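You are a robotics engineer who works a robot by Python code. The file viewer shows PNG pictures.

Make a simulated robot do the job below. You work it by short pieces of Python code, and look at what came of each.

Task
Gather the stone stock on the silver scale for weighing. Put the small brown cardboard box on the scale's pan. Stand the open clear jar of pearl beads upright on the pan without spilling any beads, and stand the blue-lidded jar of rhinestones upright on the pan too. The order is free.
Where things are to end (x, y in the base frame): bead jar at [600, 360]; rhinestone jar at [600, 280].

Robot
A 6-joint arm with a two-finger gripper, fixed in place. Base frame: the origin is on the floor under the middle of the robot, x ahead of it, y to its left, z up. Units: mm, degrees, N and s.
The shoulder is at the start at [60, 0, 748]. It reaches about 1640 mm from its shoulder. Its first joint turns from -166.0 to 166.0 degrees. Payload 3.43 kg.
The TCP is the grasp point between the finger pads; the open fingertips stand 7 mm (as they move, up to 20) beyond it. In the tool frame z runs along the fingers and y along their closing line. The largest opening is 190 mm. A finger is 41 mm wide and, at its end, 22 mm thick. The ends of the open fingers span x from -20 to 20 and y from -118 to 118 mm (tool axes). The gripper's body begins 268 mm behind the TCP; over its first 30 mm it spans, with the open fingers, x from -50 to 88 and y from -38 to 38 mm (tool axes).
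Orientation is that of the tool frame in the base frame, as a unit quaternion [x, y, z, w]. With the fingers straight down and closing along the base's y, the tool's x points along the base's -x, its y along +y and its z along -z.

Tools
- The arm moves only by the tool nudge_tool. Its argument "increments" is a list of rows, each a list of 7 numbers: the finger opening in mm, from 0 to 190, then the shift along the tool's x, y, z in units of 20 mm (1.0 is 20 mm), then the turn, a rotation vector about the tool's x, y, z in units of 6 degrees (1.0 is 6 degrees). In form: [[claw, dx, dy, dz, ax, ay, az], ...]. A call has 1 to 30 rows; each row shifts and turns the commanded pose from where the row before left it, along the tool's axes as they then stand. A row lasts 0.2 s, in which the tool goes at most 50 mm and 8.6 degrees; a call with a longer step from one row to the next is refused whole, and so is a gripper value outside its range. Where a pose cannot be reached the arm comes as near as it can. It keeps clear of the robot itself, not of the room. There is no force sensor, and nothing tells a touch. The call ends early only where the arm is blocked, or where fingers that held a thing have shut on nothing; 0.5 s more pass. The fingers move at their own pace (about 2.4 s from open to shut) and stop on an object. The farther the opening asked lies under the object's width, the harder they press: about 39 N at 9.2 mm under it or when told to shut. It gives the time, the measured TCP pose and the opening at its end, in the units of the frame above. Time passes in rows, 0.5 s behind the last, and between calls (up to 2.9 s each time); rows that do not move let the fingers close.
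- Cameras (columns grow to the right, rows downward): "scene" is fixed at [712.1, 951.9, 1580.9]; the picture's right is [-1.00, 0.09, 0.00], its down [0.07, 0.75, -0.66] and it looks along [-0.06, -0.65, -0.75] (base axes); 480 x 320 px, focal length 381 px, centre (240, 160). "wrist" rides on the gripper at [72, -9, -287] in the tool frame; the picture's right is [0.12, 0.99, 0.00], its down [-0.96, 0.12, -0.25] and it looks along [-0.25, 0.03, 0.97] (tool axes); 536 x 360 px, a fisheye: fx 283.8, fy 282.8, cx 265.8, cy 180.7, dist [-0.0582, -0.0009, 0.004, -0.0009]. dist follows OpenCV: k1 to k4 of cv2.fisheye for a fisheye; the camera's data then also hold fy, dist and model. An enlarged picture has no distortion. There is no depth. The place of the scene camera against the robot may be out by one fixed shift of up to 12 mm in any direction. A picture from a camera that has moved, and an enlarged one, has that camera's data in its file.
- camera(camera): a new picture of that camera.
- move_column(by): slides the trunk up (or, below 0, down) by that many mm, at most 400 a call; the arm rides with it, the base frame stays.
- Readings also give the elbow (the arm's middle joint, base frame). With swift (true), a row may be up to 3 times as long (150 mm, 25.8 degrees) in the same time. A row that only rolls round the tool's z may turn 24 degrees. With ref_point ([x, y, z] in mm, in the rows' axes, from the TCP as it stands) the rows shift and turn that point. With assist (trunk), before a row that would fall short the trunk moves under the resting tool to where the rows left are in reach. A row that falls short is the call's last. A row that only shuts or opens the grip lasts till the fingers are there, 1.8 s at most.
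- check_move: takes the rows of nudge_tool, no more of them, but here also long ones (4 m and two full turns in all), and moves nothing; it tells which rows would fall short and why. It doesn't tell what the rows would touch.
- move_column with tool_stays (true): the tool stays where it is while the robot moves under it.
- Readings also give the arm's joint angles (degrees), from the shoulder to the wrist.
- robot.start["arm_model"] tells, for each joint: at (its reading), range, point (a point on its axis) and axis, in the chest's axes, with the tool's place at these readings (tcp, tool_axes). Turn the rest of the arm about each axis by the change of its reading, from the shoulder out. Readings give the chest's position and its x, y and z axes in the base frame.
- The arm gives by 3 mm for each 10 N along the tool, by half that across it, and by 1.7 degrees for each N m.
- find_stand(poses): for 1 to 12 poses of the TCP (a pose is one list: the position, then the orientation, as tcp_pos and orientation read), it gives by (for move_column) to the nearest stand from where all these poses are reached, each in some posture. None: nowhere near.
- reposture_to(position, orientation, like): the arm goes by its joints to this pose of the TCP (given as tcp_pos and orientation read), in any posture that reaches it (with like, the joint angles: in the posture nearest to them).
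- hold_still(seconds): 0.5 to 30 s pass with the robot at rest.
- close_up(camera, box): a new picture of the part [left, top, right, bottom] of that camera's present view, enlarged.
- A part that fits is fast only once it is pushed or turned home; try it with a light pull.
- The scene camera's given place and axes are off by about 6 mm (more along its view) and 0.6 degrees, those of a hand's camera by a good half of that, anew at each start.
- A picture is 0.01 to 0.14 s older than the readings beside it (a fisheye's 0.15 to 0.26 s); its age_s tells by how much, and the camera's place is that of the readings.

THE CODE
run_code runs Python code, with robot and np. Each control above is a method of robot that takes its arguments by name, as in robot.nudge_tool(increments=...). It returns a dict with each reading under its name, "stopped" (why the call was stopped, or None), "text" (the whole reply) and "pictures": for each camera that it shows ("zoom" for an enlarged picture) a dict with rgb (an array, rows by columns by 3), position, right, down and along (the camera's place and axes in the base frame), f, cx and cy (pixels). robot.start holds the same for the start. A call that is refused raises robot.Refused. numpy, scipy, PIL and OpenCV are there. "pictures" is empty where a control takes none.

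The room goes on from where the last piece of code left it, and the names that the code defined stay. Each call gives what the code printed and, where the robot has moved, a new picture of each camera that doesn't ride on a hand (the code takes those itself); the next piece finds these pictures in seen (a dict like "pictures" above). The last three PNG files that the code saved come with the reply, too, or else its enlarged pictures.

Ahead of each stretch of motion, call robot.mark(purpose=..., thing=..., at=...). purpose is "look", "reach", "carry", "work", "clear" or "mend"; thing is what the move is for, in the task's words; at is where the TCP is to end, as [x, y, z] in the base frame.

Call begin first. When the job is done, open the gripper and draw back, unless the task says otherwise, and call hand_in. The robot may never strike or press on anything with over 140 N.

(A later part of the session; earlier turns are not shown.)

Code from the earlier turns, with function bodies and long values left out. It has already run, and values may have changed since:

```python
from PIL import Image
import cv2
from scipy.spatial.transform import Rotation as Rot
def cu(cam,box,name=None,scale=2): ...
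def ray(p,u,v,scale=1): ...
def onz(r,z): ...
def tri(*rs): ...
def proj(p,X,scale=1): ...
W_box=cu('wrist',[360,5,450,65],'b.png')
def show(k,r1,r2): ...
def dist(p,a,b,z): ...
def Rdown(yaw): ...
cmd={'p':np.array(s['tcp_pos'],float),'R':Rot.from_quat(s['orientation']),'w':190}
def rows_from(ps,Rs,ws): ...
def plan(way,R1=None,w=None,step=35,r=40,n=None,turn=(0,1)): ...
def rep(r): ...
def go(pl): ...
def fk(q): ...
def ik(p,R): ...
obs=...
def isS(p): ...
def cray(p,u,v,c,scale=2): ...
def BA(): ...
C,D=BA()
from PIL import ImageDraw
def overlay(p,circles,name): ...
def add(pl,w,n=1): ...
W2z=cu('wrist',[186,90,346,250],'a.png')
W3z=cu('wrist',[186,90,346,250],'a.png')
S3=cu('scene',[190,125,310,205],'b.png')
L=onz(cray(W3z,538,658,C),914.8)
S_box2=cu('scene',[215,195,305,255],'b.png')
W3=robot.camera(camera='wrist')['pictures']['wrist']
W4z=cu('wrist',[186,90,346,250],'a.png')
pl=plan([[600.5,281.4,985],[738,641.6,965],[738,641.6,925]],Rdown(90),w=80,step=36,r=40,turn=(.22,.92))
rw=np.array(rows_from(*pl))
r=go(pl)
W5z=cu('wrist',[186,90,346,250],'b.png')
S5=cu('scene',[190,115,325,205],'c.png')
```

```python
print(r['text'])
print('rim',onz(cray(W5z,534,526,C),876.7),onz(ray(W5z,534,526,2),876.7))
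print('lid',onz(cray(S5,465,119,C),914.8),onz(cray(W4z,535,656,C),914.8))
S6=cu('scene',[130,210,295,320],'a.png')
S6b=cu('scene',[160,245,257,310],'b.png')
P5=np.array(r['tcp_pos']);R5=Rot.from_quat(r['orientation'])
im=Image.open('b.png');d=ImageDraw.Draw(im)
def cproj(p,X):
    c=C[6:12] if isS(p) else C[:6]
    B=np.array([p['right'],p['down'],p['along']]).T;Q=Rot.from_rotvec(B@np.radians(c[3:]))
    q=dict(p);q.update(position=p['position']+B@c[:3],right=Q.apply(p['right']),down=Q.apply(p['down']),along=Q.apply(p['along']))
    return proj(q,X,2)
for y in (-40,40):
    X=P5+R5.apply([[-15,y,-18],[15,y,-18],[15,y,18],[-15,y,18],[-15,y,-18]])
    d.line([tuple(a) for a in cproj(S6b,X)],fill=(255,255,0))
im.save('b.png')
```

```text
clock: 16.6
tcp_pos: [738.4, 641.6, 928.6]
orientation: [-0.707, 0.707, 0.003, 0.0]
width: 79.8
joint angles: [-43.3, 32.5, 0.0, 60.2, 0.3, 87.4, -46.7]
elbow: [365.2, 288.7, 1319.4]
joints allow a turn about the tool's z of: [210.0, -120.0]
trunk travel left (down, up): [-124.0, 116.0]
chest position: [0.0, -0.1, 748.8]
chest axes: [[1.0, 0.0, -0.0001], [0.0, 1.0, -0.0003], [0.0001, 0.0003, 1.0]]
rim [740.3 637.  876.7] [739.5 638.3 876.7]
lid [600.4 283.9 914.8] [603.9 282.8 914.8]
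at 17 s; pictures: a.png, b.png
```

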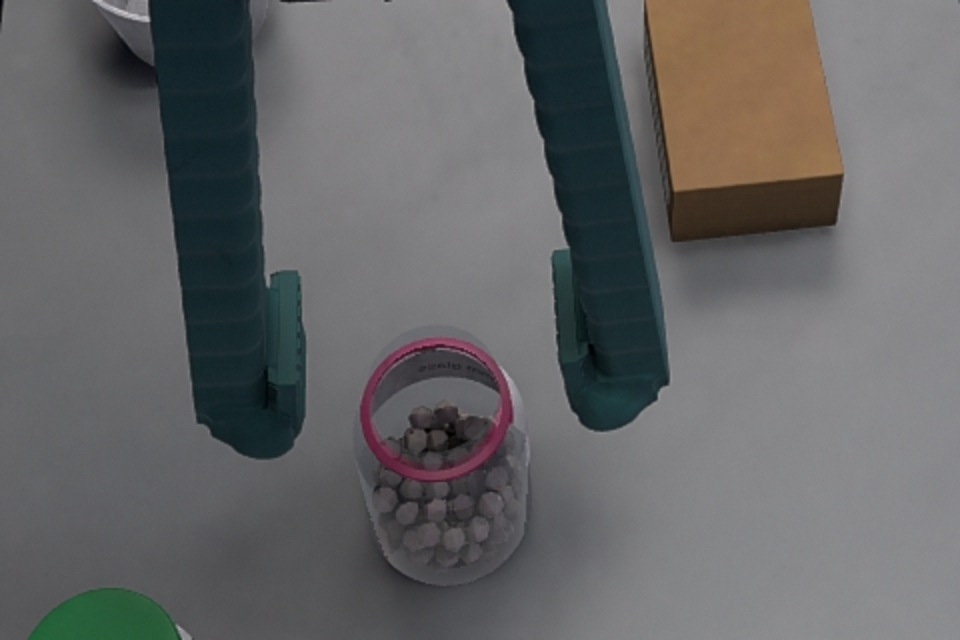

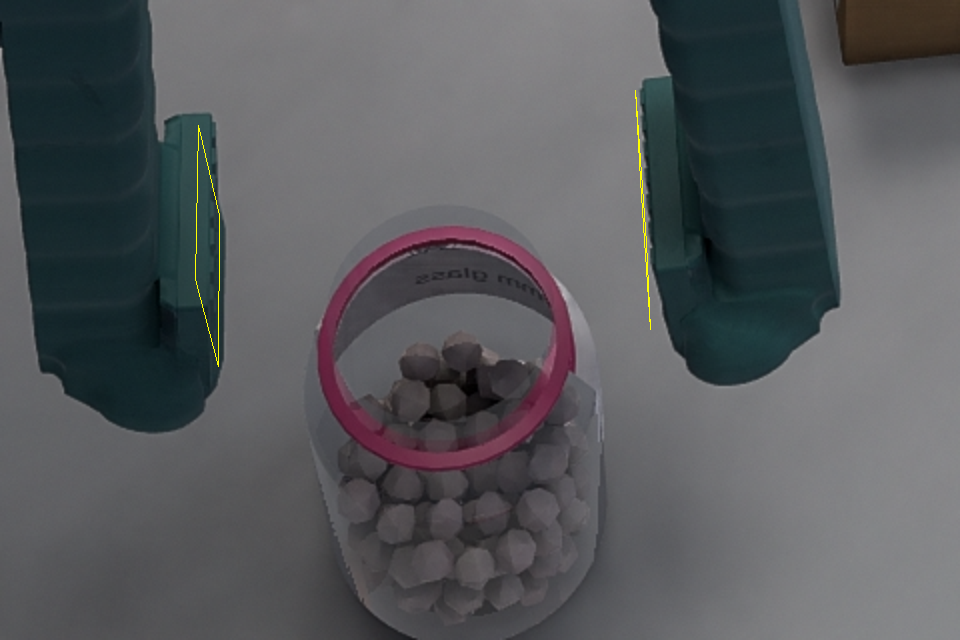

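```python
obs['rim'].append((W5z,534,526));obs['b++'].append((W5z,1015,73))
obs['t_b++']=[(W5z,970,79),(W_box,450,828),(S_box2,326,604)]
obs['s3'].append((W4z,620,184));obs['s4'].append((W4z,913,217));obs['s1'].append((W4z,607,302));obs['s2'].append((W4z,895,335))
obs['sH'].append((W4z,736,1028))
obs['b-+'].append((W2z,176,157));obs['t_b-+'].append((W2z,218,160))
obs['lid2']=[(S5,465,119),(W4z,535,656)]
C,D=BA()
for k in obs: print(k,tri(*[cray(p,u,v,C) for p,u,v in obs[k]])[1])
print('rim',onz(cray(W5z,534,526,C),D['rim'][2]), cproj(W5z,P5+R5.apply([0,0,-18])))
```

```text
cost 83.68543587417517 [0.86, -4.11, 2.65, -0.75, -0.46, 0.17, 11.44, 7.42, 4.14, 0.46, -0.33, -0.53]
lid [655.9 607.1 892. ]
rim [741.  640.4 873.3]
b-- [591.  451.3 830. ]
b-+ [587.6 540.2 830. ]
b+- [655.7 453.6 830. ]
b++ [652.6 542.9 830.1]
t_b-+ [588.5 539.8 789.6]
t_p1 [624.1 758.  789.6]
t_p2 [547.1 762.9 789.6]
t_gap [519.3 549.3 789.4]
h1 [462.8 502.6 742.5]
h2 [462.2 596.  742.2]
s1 [557.7 289.8 810.3]
s2 [557.5 349.9 810.3]
s3 [533.9 290.1 810.4]
s4 [533.6 350.3 810.4]
sH [719.3 340.4 810.6]
t_b++ [652.2 543.  789.8]
lid2 [605.8 282.  911.2]
lid [0.5, 0.3, 0.5]
rim [1.3, 0.6, 0.2, 0.7]
b-- [0.4, 0.1, 0.3]
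b-+ [1.9, 0.0, 0.4, 2.1]
b+- [0.4, 0.1, 0.4]
b++ [0.1, 0.3, 0.3]
t_b-+ [1.8, 0.6, 2.3]
t_p1 [0.9, 0.9]
t_p2 [0.5, 0.5]
t_gap [0.2, 0.2]
h1 [0.0, 0.0]
h2 [0.2, 0.2]
s1 [0.1, 0.9, 1.2, 1.5]
s2 [0.2, 1.2, 1.1, 1.5]
s3 [0.3, 1.2, 1.0]
s4 [0.2, 1.1, 0.9]
sH [0.9, 1.4, 1.3, 2.2]
t_b++ [0.2, 0.2, 0.2]
lid2 [0.3, 0.3]
rim [741.2 639.7 873.3] [[548.1 640.6]]
at 17 s; pictures: none, as the robot has not moved
```

```python
cmd.update(p=P5.copy(),R=Rot.from_rotvec((R5*Rdown(90).inv()).as_rotvec())*Rdown(90))
robot.mark(purpose='reach',thing='open clear jar of pearl beads',at=[739.6,640,826])
pl=plan([[739.6,640,826]],Rdown(90),w=80,step=25)
pl=add(add(pl,80,1),0,2)
r=go(pl); g2=r
W6z=cu('wrist',[186,90,346,250],'a.png')
S7=cu('scene',[145,240,265,320],'b.png')
```

```text
{'clock': 19.9, 'tcp_pos': [739.1, 640.1, 825.9], 'orientation': [-0.707, 0.708, 0.0, 0.001], 'width': 56.7, 'joint angles': [-43.3, 32.9, 0.0, 70.8, -0.1, 76.2, -46.6], 'stopped': None}
cmd [739.6 640.  826. ]
at 20 s; pictures: scene, a.png, b.png
```

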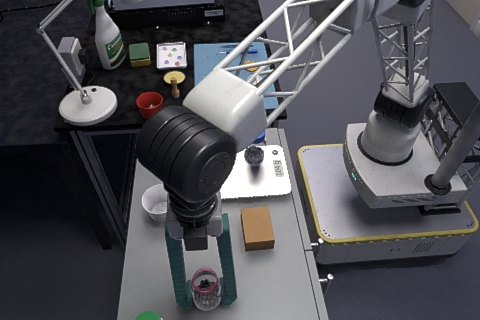

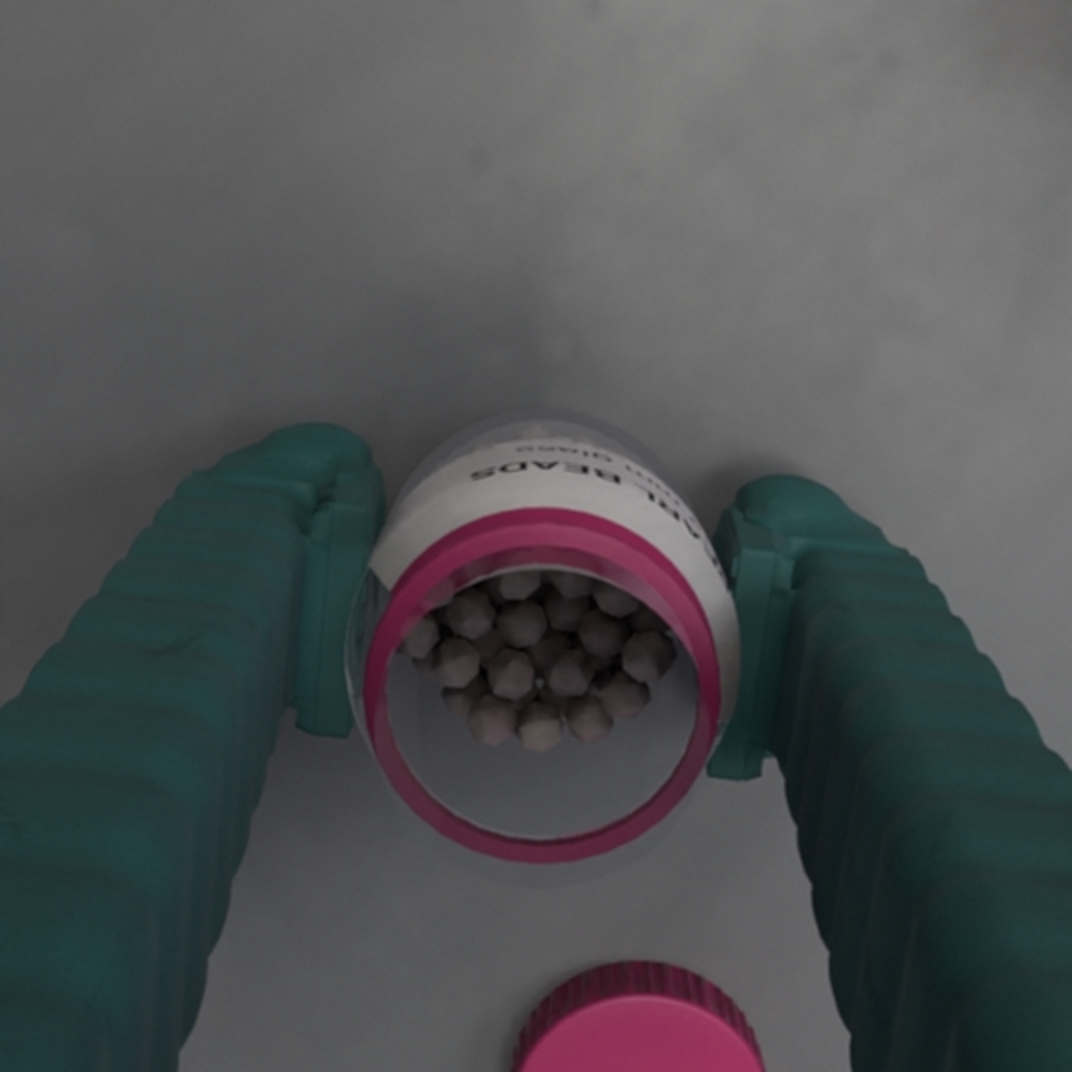

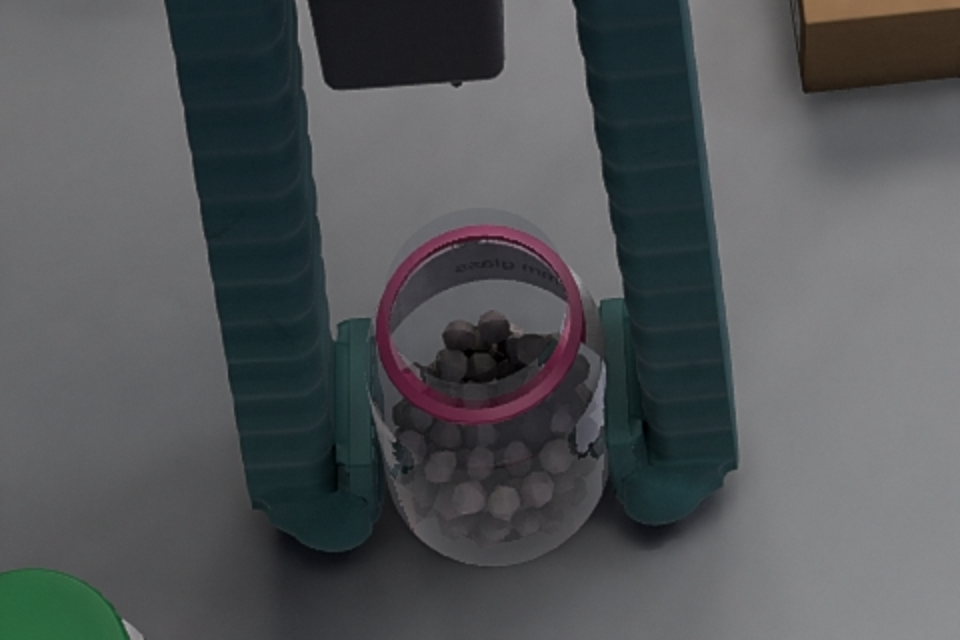

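```python
def pink(p):
    a=p['rgb'].astype(int);m=((a[...,0]>1.6*a[...,1])&(a[...,0]>50)).astype(np.uint8);m[460:]=0
    n,l,st,ce=cv2.connectedComponentsWithStats(m);i=1+np.argmax(st[1:,2]);return st[i]
robot.mark(purpose='carry',thing='open clear jar of pearl beads',at=[600,360,846])
r=go(plan([[739.6,640,851]],n=4))
W7z=cu('wrist',[186,90,346,250],'a.png')
S8=cu('scene',[145,240,265,320],'b.png')
print(pink(W6z),pink(W7z))
```

```text
{'clock': 21.4, 'tcp_pos': [738.0, 640.9, 851.0], 'orientation': [-0.707, 0.708, 0.0, 0.001], 'width': 56.7, 'joint angles': [-43.3, 32.6, 0.0, 68.5, -0.1, 78.8, -46.6], 'stopped': None}
cmd [739.6 640.  851. ]
[ 182  254  179  178 7899] [ 182  254  179  178 8043]
at 21 s; pictures: scene, a.png, b.png
```

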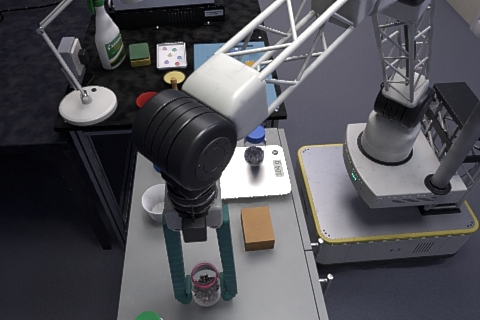

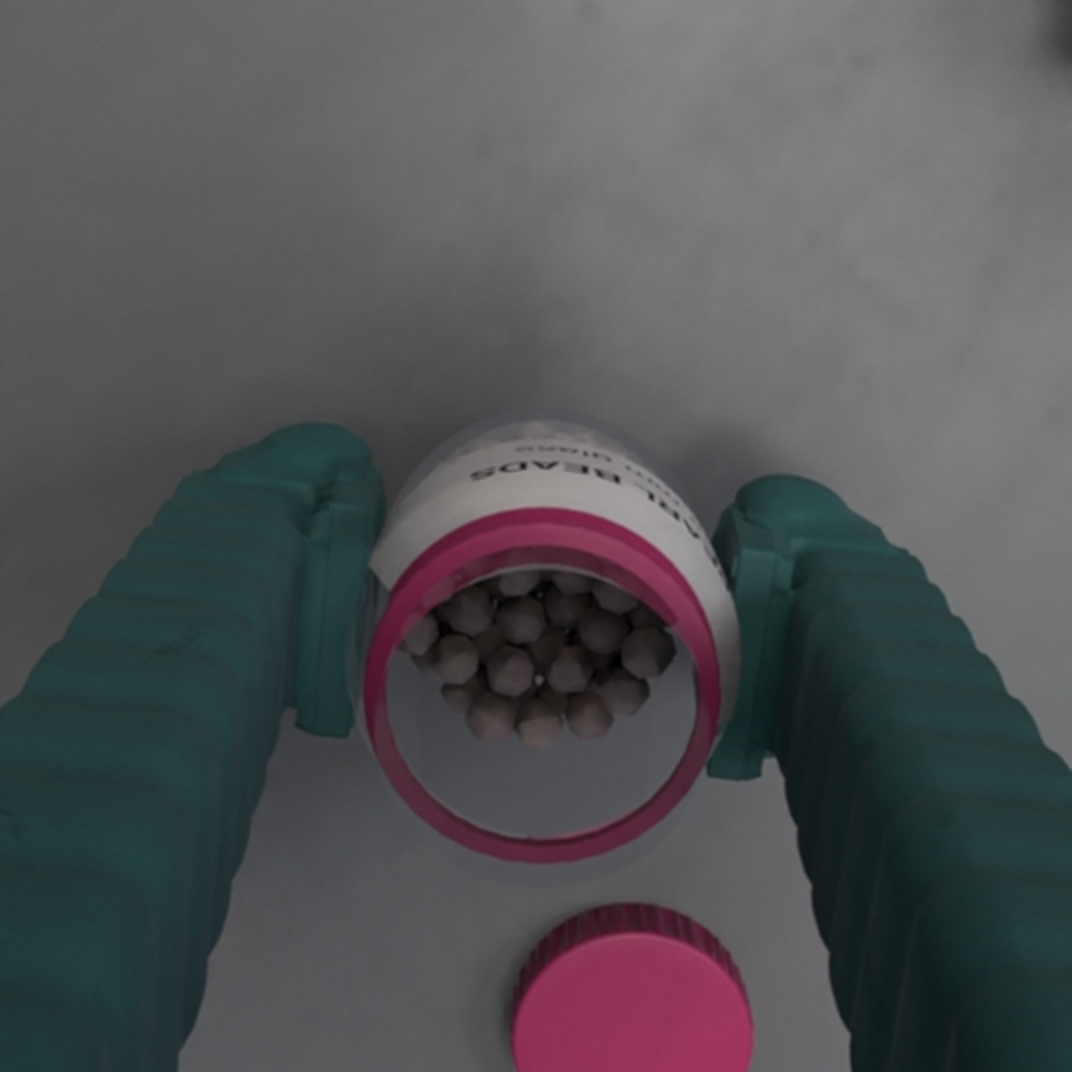

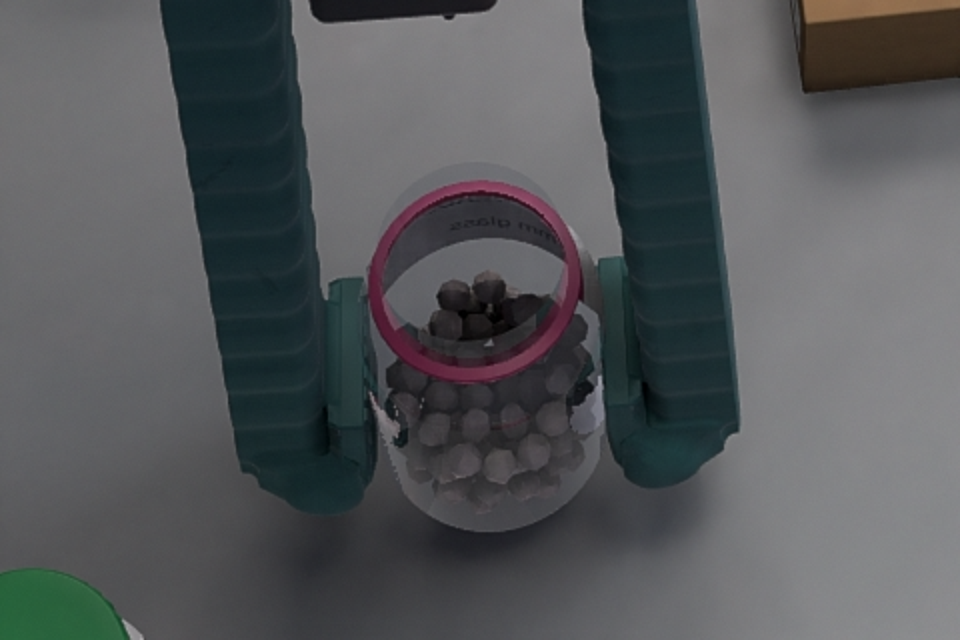

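```python
r=go(plan([[739.6,640,897],[600,360.5,897],[600,360.5,846.5]],step=28,r=40))
W8z=cu('wrist',[166,70,366,270],'a.png')
W8y=cu('wrist',[186,90,346,250])
S9=cu('scene',[190,125,310,205],'b.png')
print(pink(W8y))
```

```text
{'clock': 25.9, 'tcp_pos': [601.1, 360.7, 846.1], 'orientation': [-0.707, 0.708, 0.0, 0.001], 'width': 56.7, 'joint angles': [-33.8, 9.7, 0.0, 105.7, -0.1, 64.5, -56.1], 'stopped': None}
cmd [600.  360.5 846.5]
[ 182  254  179  178 8020]
at 26 s; pictures: scene, a.png, b.png
```

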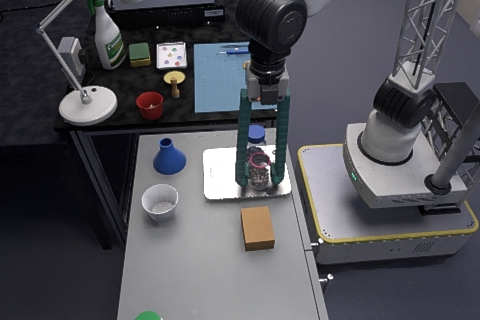

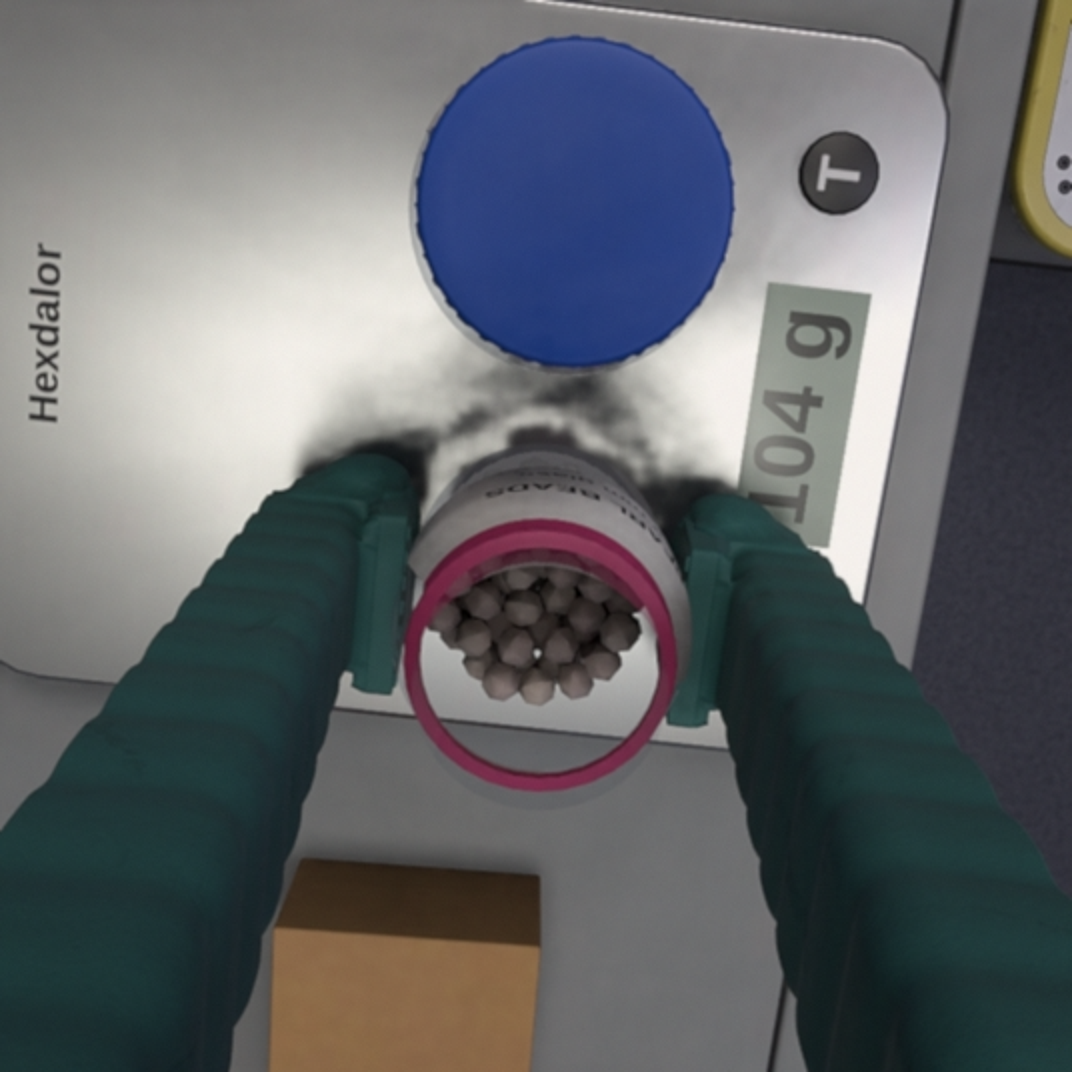

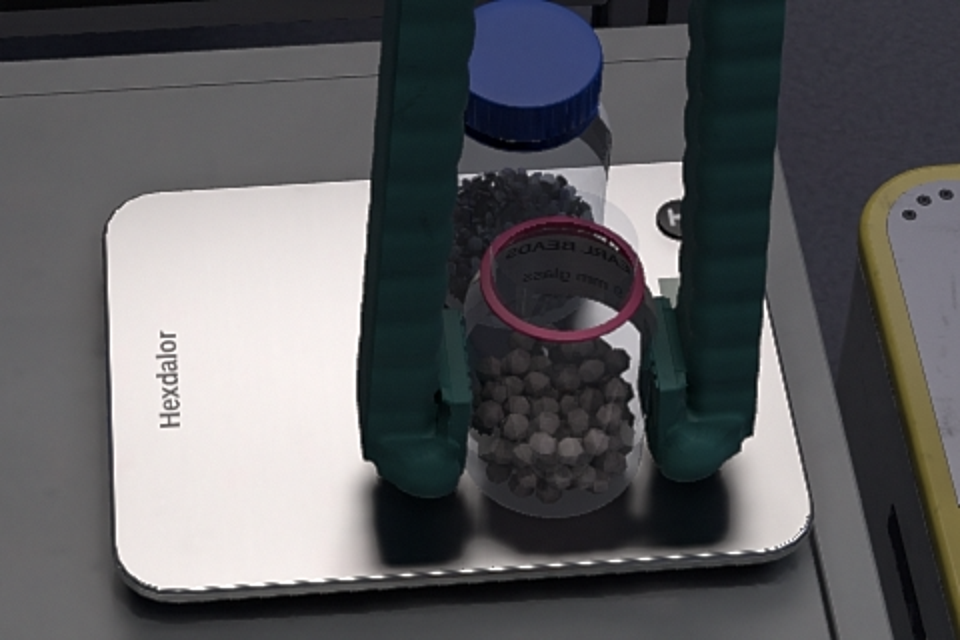

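```python
r=go(plan([[600,360.5,844.3]],n=2))
W9z=cu('wrist',[166,70,366,270],'a.png')
```

```text
{'clock': 26.5, 'tcp_pos': [601.3, 361.8, 844.1], 'orientation': [-0.707, 0.708, 0.0, 0.001], 'width': 56.7, 'joint angles': [-33.8, 9.8, 0.0, 105.8, -0.1, 64.4, -56.1], 'stopped': None}
cmd [600.  360.5 844.3]
at 27 s; pictures: scene, a.png
```

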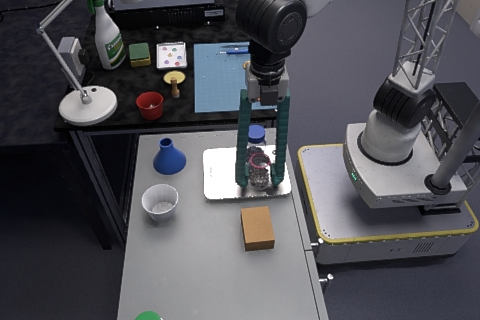

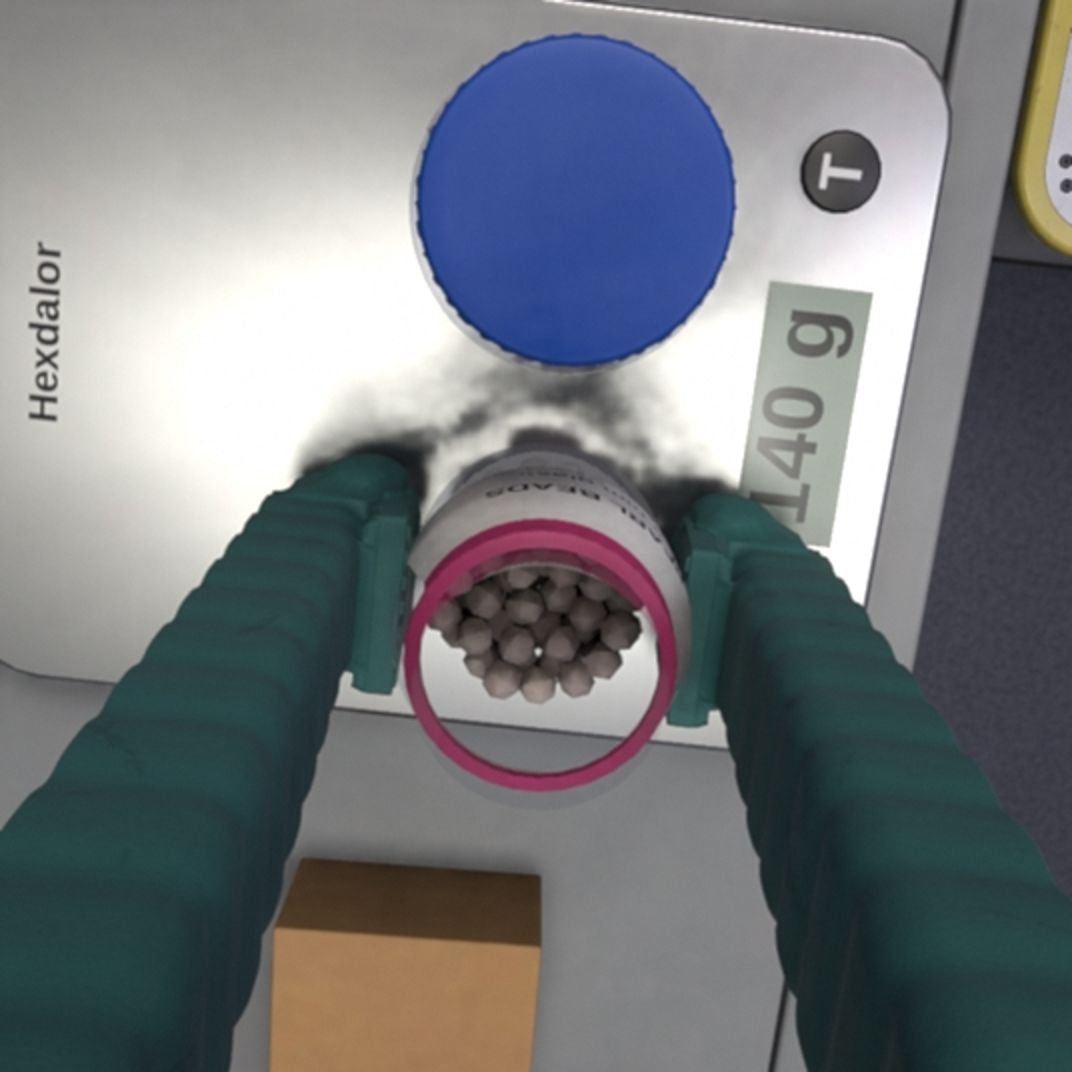

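```python
bc=np.array([619,498.5])
pl=plan([[600,360.5,968],[*bc,968],[*bc,885]],Rdown(2),w=102,n=24,r=35,turn=(.30,.80))
ps,Rs,ws=pl
# constant-rate turn
t=np.clip((np.arange(1,25)-7)/12,0,1); Rs=[Rdown(90-88*x) for x in t]; pl=(ps,Rs,ws)
rw=np.array(rows_from(*pl));print(np.abs(rw[:,6]).max()*6)
for p_,R_ in zip(ps,Rs):
    pts=np.array([p_+R_.apply([x,sg*y,19]) for x in (-20,0,20) for y in (51,68,85) for sg in (1,-1)])
    cl=[max(np.min(np.linalg.norm(pts[:,:2]-c,axis=1))-29,pts[0,2]-h) for c,h in (((601,283),915),((601,361),907))]
    print(p_,np.array(cl))
print(robot.check_move(increments=rw.tolist())['text'])
```

```text
7.333333333333353
[600.  360.5 845.9] [47.2 21. ]
[600.  360.5 850.6] [47.2 21. ]
[600.  360.5 858. ] [47.2 21. ]
[600.  360.5 868. ] [47.2 21. ]
[600.  360.5 880.1] [47.2 21. ]
[600.  360.5 894.2] [47.2 21. ]
[600.  360.5 910. ] [47.2 21. ]
[600.  360.5 927.2] [40.5 21.1]
[600.2 361.8 945.3] [34.7 21. ]
[601.5 371.5 961.3] [35.9 35.3]
[604.  389.6 967.7] [45.4 41.7]
[606.7 409.3 968. ] [55.8 42. ]
[609.4 429.1 968. ] [62.5 42. ]
[612.1 448.5 968. ] [70.4 42. ]
[614.7 467.5 967.9] [80.4 41.9]
[617.1 484.8 963.2] [91.4 37.2]
[618.6 495.6 950.3] [98.5 24.3]
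[619.  498.4 934.9] [99.9 22.8]
[619.  498.5 920.8] [100.9  22.9]
[619.  498.5 908.7] [100.9  22.9]
[619.  498.5 898.7] [100.9  22.9]
[619.  498.5 891.3] [100.9  22.9]
[619.  498.5 886.6] [100.9  22.9]
[619.  498.5 885. ] [100.9  22.9]
every row is in reach
at 27 s; pictures: scene
```

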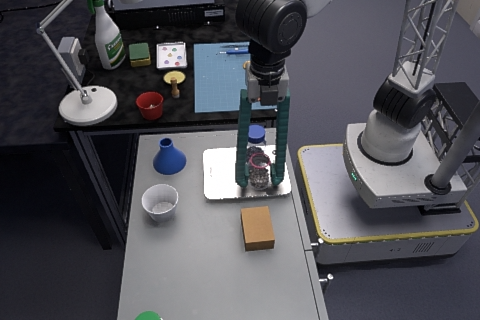

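```python
robot.mark(purpose='clear',thing='open clear jar of pearl beads',at=[600,360.5,844.3])
r=go(([cmd['p']],[cmd['R']],[102]))
assert r['width']>95
robot.mark(purpose='reach',thing='small brown cardboard box',at=[619,498.5,819])
r=go(pl)
W10=cu('wrist',[166,70,366,270],'a.png')
S10=cu('scene',[170,120,350,260],'b.png')
W10b=cu('wrist',[100,60,260,220],'c.png')
```

```text
{'clock': 27.7, 'tcp_pos': [600.4, 362.4, 844.1], 'orientation': [-0.707, 0.708, 0.0, 0.001], 'width': 101.8, 'joint angles': [-33.9, 9.8, 0.0, 105.9, -0.1, 64.3, -56.0], 'stopped': None}
cmd [600.  360.5 844.3]
{'clock': 32.7, 'tcp_pos': [619.2, 499.8, 884.8], 'orientation': [-0.017, 1.0, -0.001, 0.001], 'width': 101.8, 'joint angles': [-41.8, 16.5, 0.0, 91.5, -0.2, 71.9, 40.0], 'stopped': None}
cmd [619.  498.5 885. ]
at 33 s; pictures: scene, a.png, b.png, c.png
```

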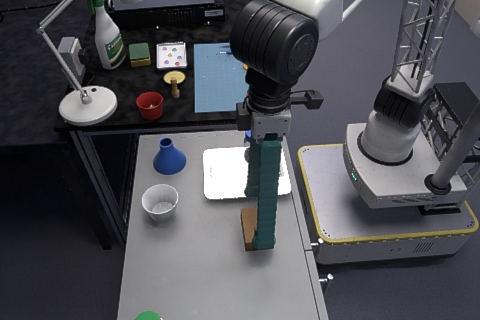

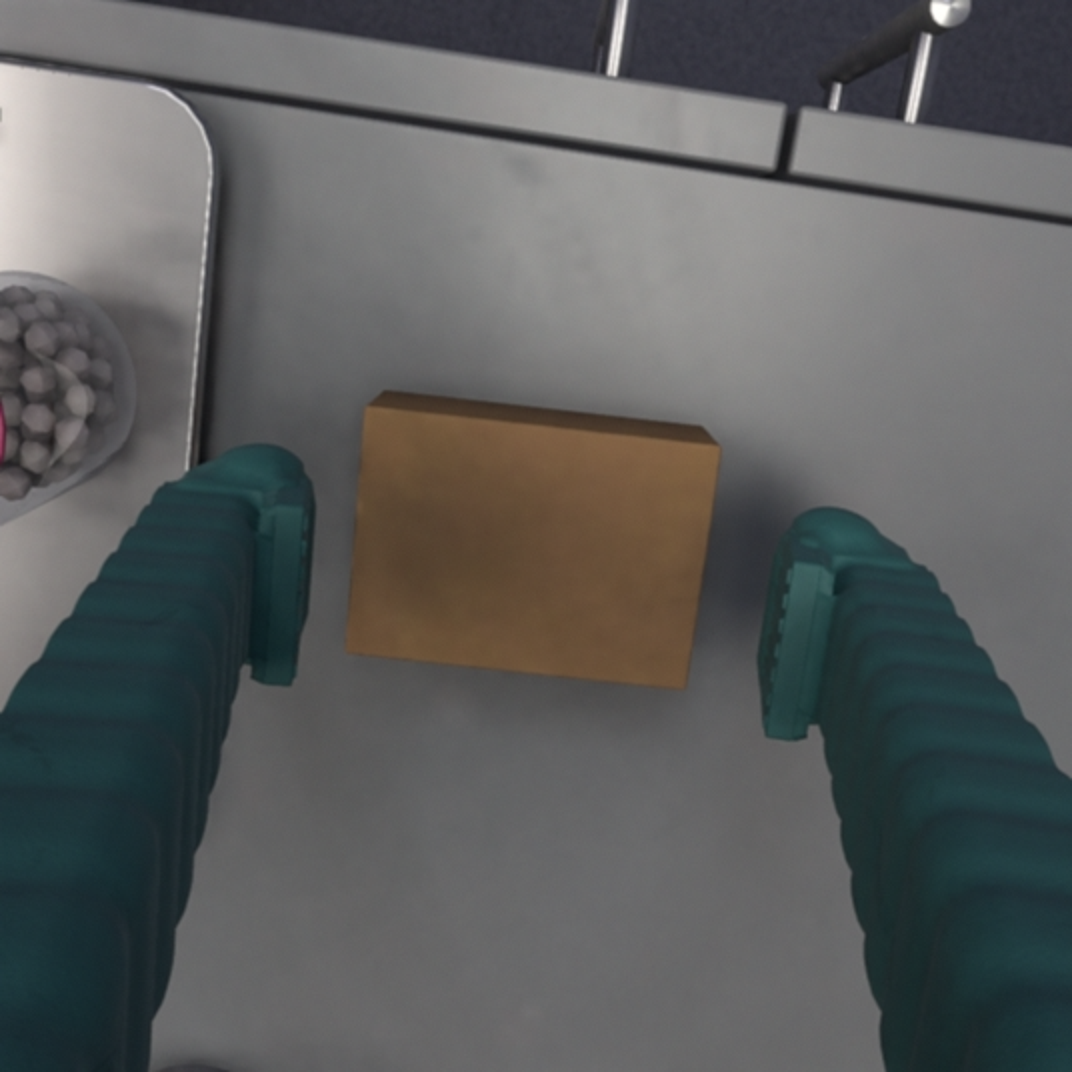

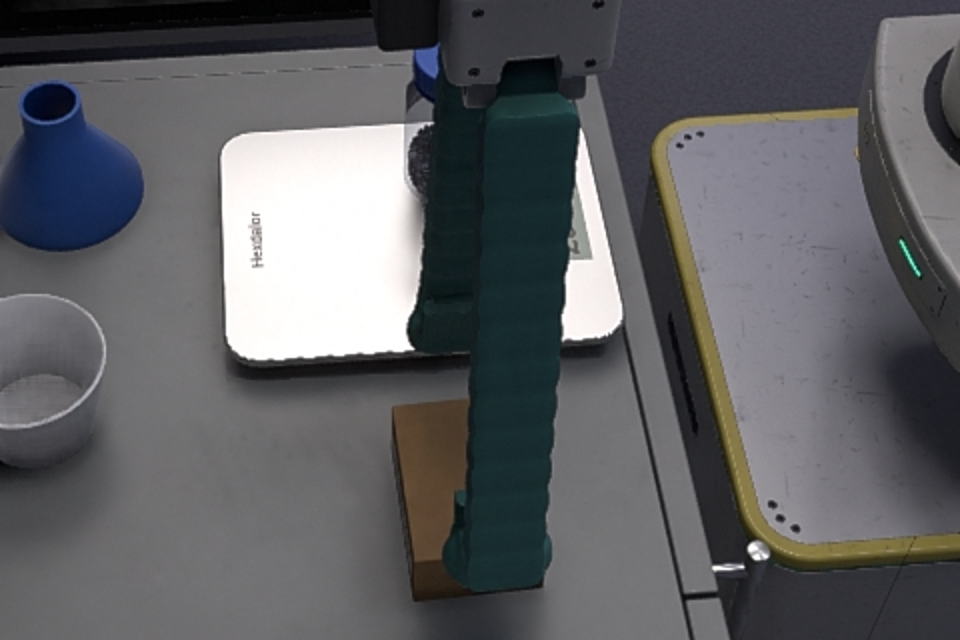

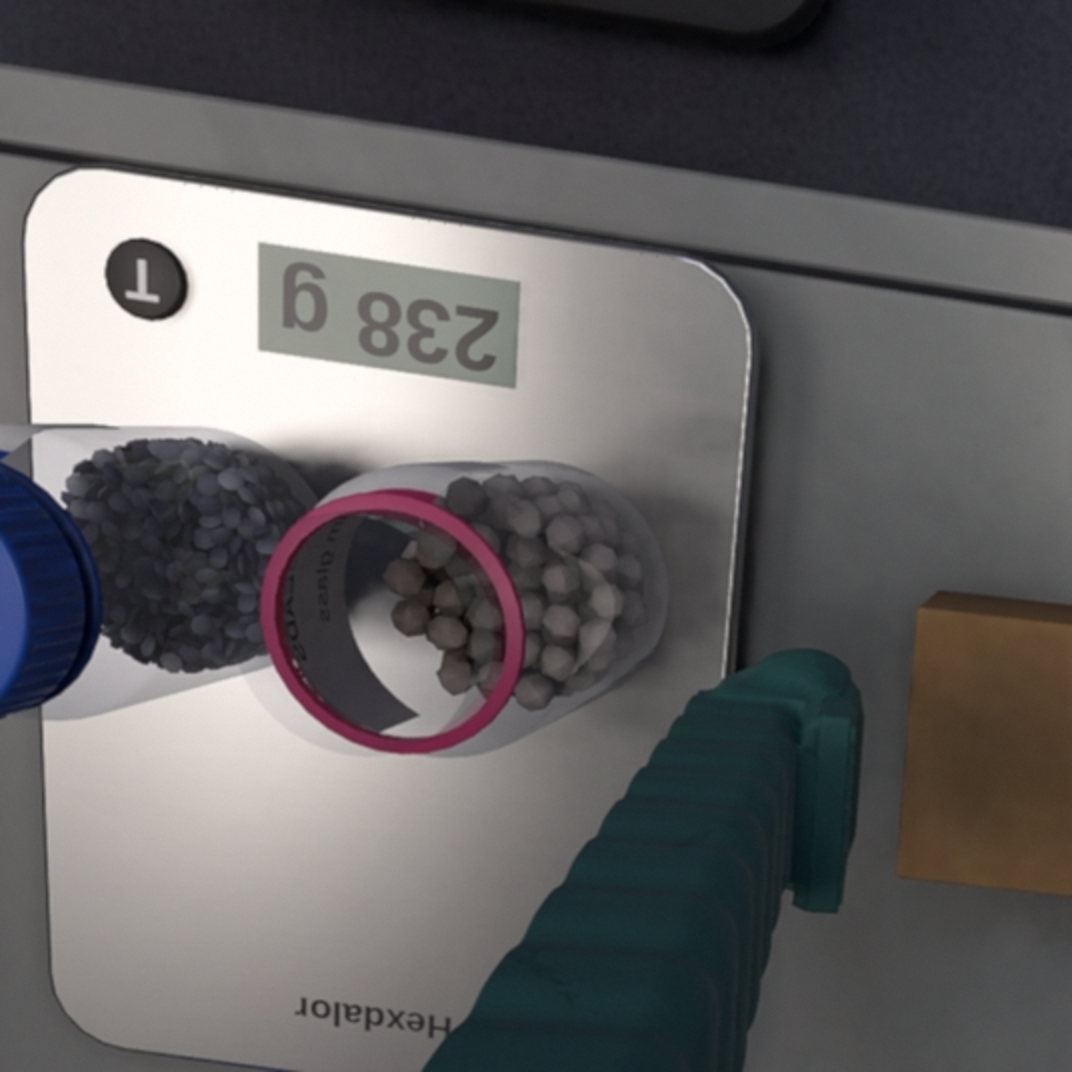

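```python
uv=[(366,406),(720,446),(686,689),(346,653)]
for z in (830,832,834,836):
    Q=np.array([onz(cray(W10,*a,C),z) for a in uv]);print(z,Q.mean(0),np.linalg.norm(Q-np.roll(Q,1,0),axis=1))
print(Q)
P10=np.array(r['tcp_pos'])
print('pan edge',onz(cray(W10,200,450,C),808))
for a,z in [((160,485),-8),((935,575),-8),((303,508),20),((292,685),20),((795,563),20),((766,737),20),((310,560),-15),((763,620),-15)]:
    print(a,onz(cray(W10,*a,C),P10[2]+z))
```

```text
830 [622.7 497.1 830. ] [65.3 89.5 65.  90.2]
832 [622.3 497.  832. ] [64.9 89.  64.6 89.7]
834 [621.8 497.  834. ] [64.5 88.5 64.2 89.2]
836 [621.3 496.9 836. ] [64.1 87.9 63.9 88.6]
[[591.  451.7 836. ]
 [587.7 539.6 836. ]
 [651.5 542.5 836. ]
 [655.1 453.9 836. ]]
pan edge [613.4 405.7 808. ]
(160, 485) [609.1 413.5 876.8]
(935, 575) [603.5 585.9 876.8]
(303, 508) [603.1 449.3 904.8]
(292, 685) [640.5 450.9 904.8]
(795, 563) [599.5 548.3 904.8]
(766, 737) [637.  549.8 904.8]
(310, 560) [622.8 446.9 869.8]
(763, 620) [621.3 551.6 869.8]
at 33 s; pictures: none, as the robot has not moved
```

```python
pl=plan([[620,497.2,816.5]],step=20)
pl=add(add(pl,102,1),0,2)
r=go(pl); g3=r
W11=cu('wrist',[166,70,366,270],'a.png')
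if r['stopped'] is None and 82<r['width']<96:
    robot.mark(purpose='carry',thing='small brown cardboard box',at=[686,321,835])
    r=go(plan([[622,497.2,846.5]],n=4))
    W12=cu('wrist',[166,70,366,270],'b.png')
    S12=cu('scene',[170,120,350,260],'c.png')
```

```text
{'clock': 35.7, 'tcp_pos': [621.8, 497.9, 818.0], 'orientation': [-0.016, 1.0, 0.0, 0.0], 'width': 93.8, 'joint angles': [-41.6, 18.1, 0.0, 96.9, 0.0, 65.0, 39.9], 'stopped': None}
cmd [620.  497.2 816.5]
{'clock': 36.9, 'tcp_pos': [621.6, 497.3, 846.6], 'orientation': [-0.016, 1.0, 0.0, 0.0], 'width': 93.8, 'joint angles': [-41.6, 17.4, 0.0, 94.6, 0.0, 68.0, 39.8], 'stopped': None}
cmd [622.  497.2 846.5]
at 37 s; pictures: scene, a.png, b.png, c.png
```

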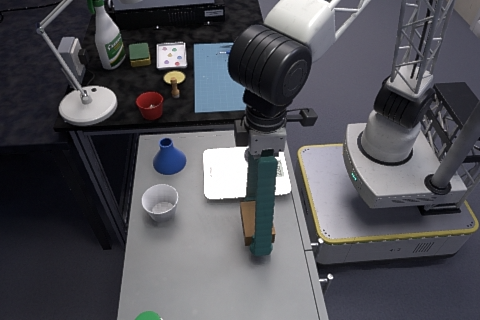

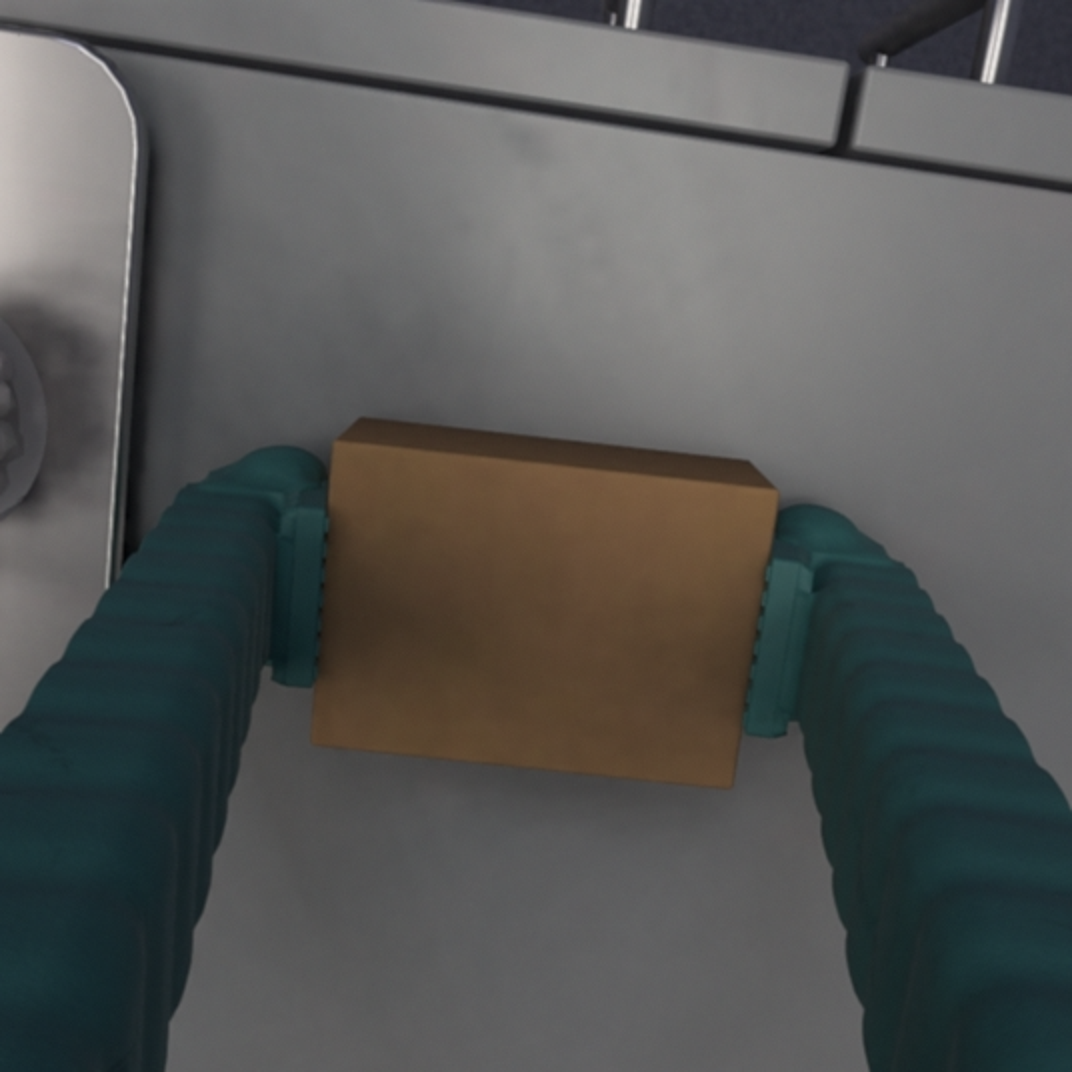

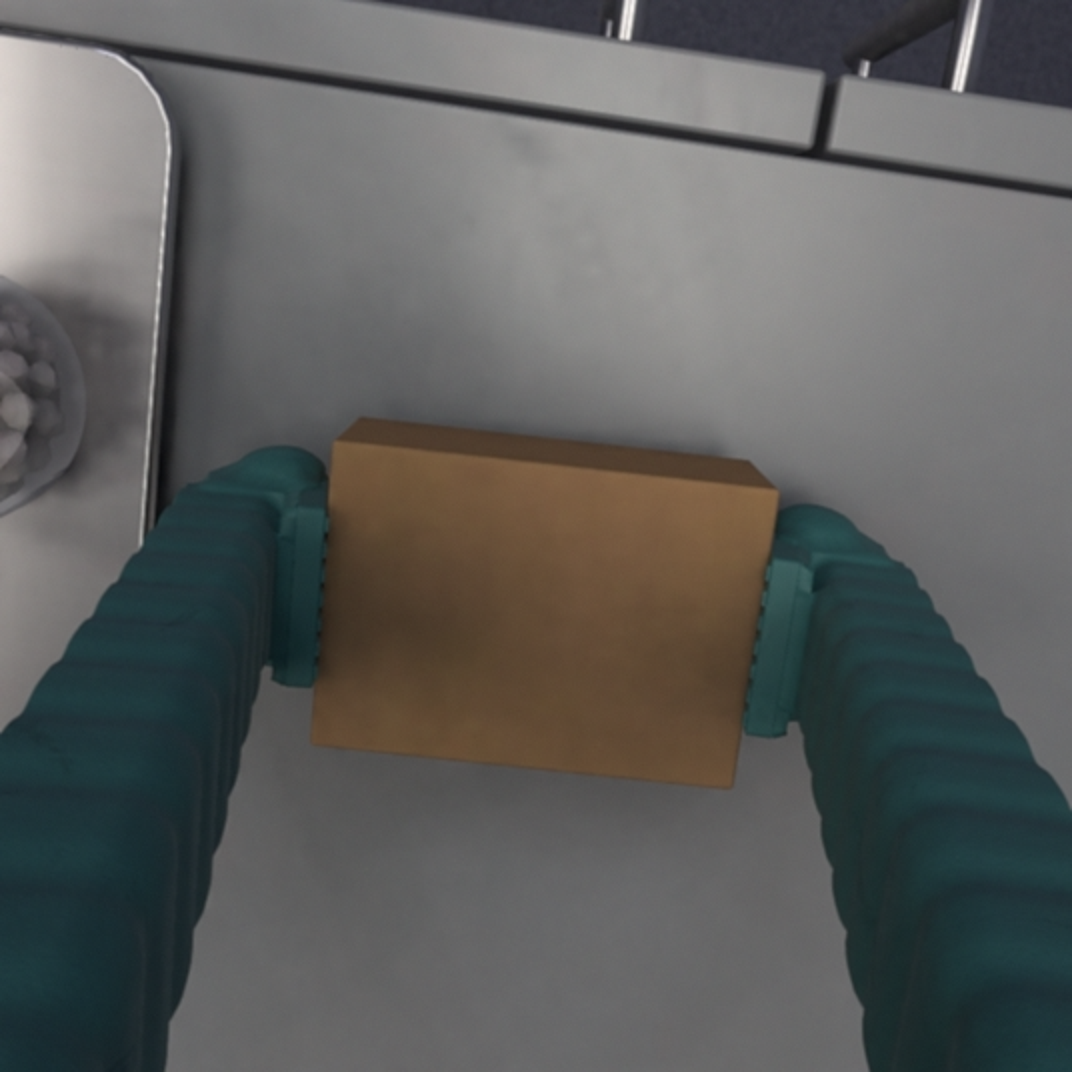

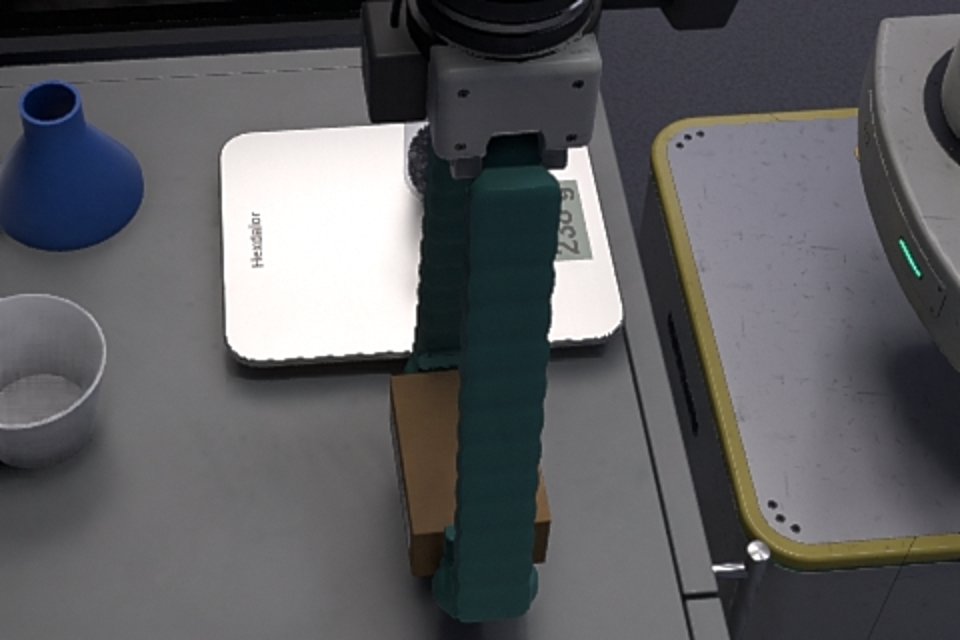

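```python
r=go(plan([[688,488,864],[686,321,864],[686,321,835.2]],Rdown(0),step=26,r=40))
W13=cu('wrist',[146,20,386,260],'a.png')
S13=cu('scene',[180,115,315,205],'b.png')
```

```text
{'clock': 40.0, 'tcp_pos': [686.8, 321.9, 836.5], 'orientation': [0.001, 1.0, 0.0, 0.001], 'width': 93.8, 'joint angles': [-27.2, 14.1, 0.0, 100.8, -0.1, 65.1, 27.3], 'stopped': None}
cmd [686.  321.  835.2]
at 40 s; pictures: scene, a.png, b.png
```

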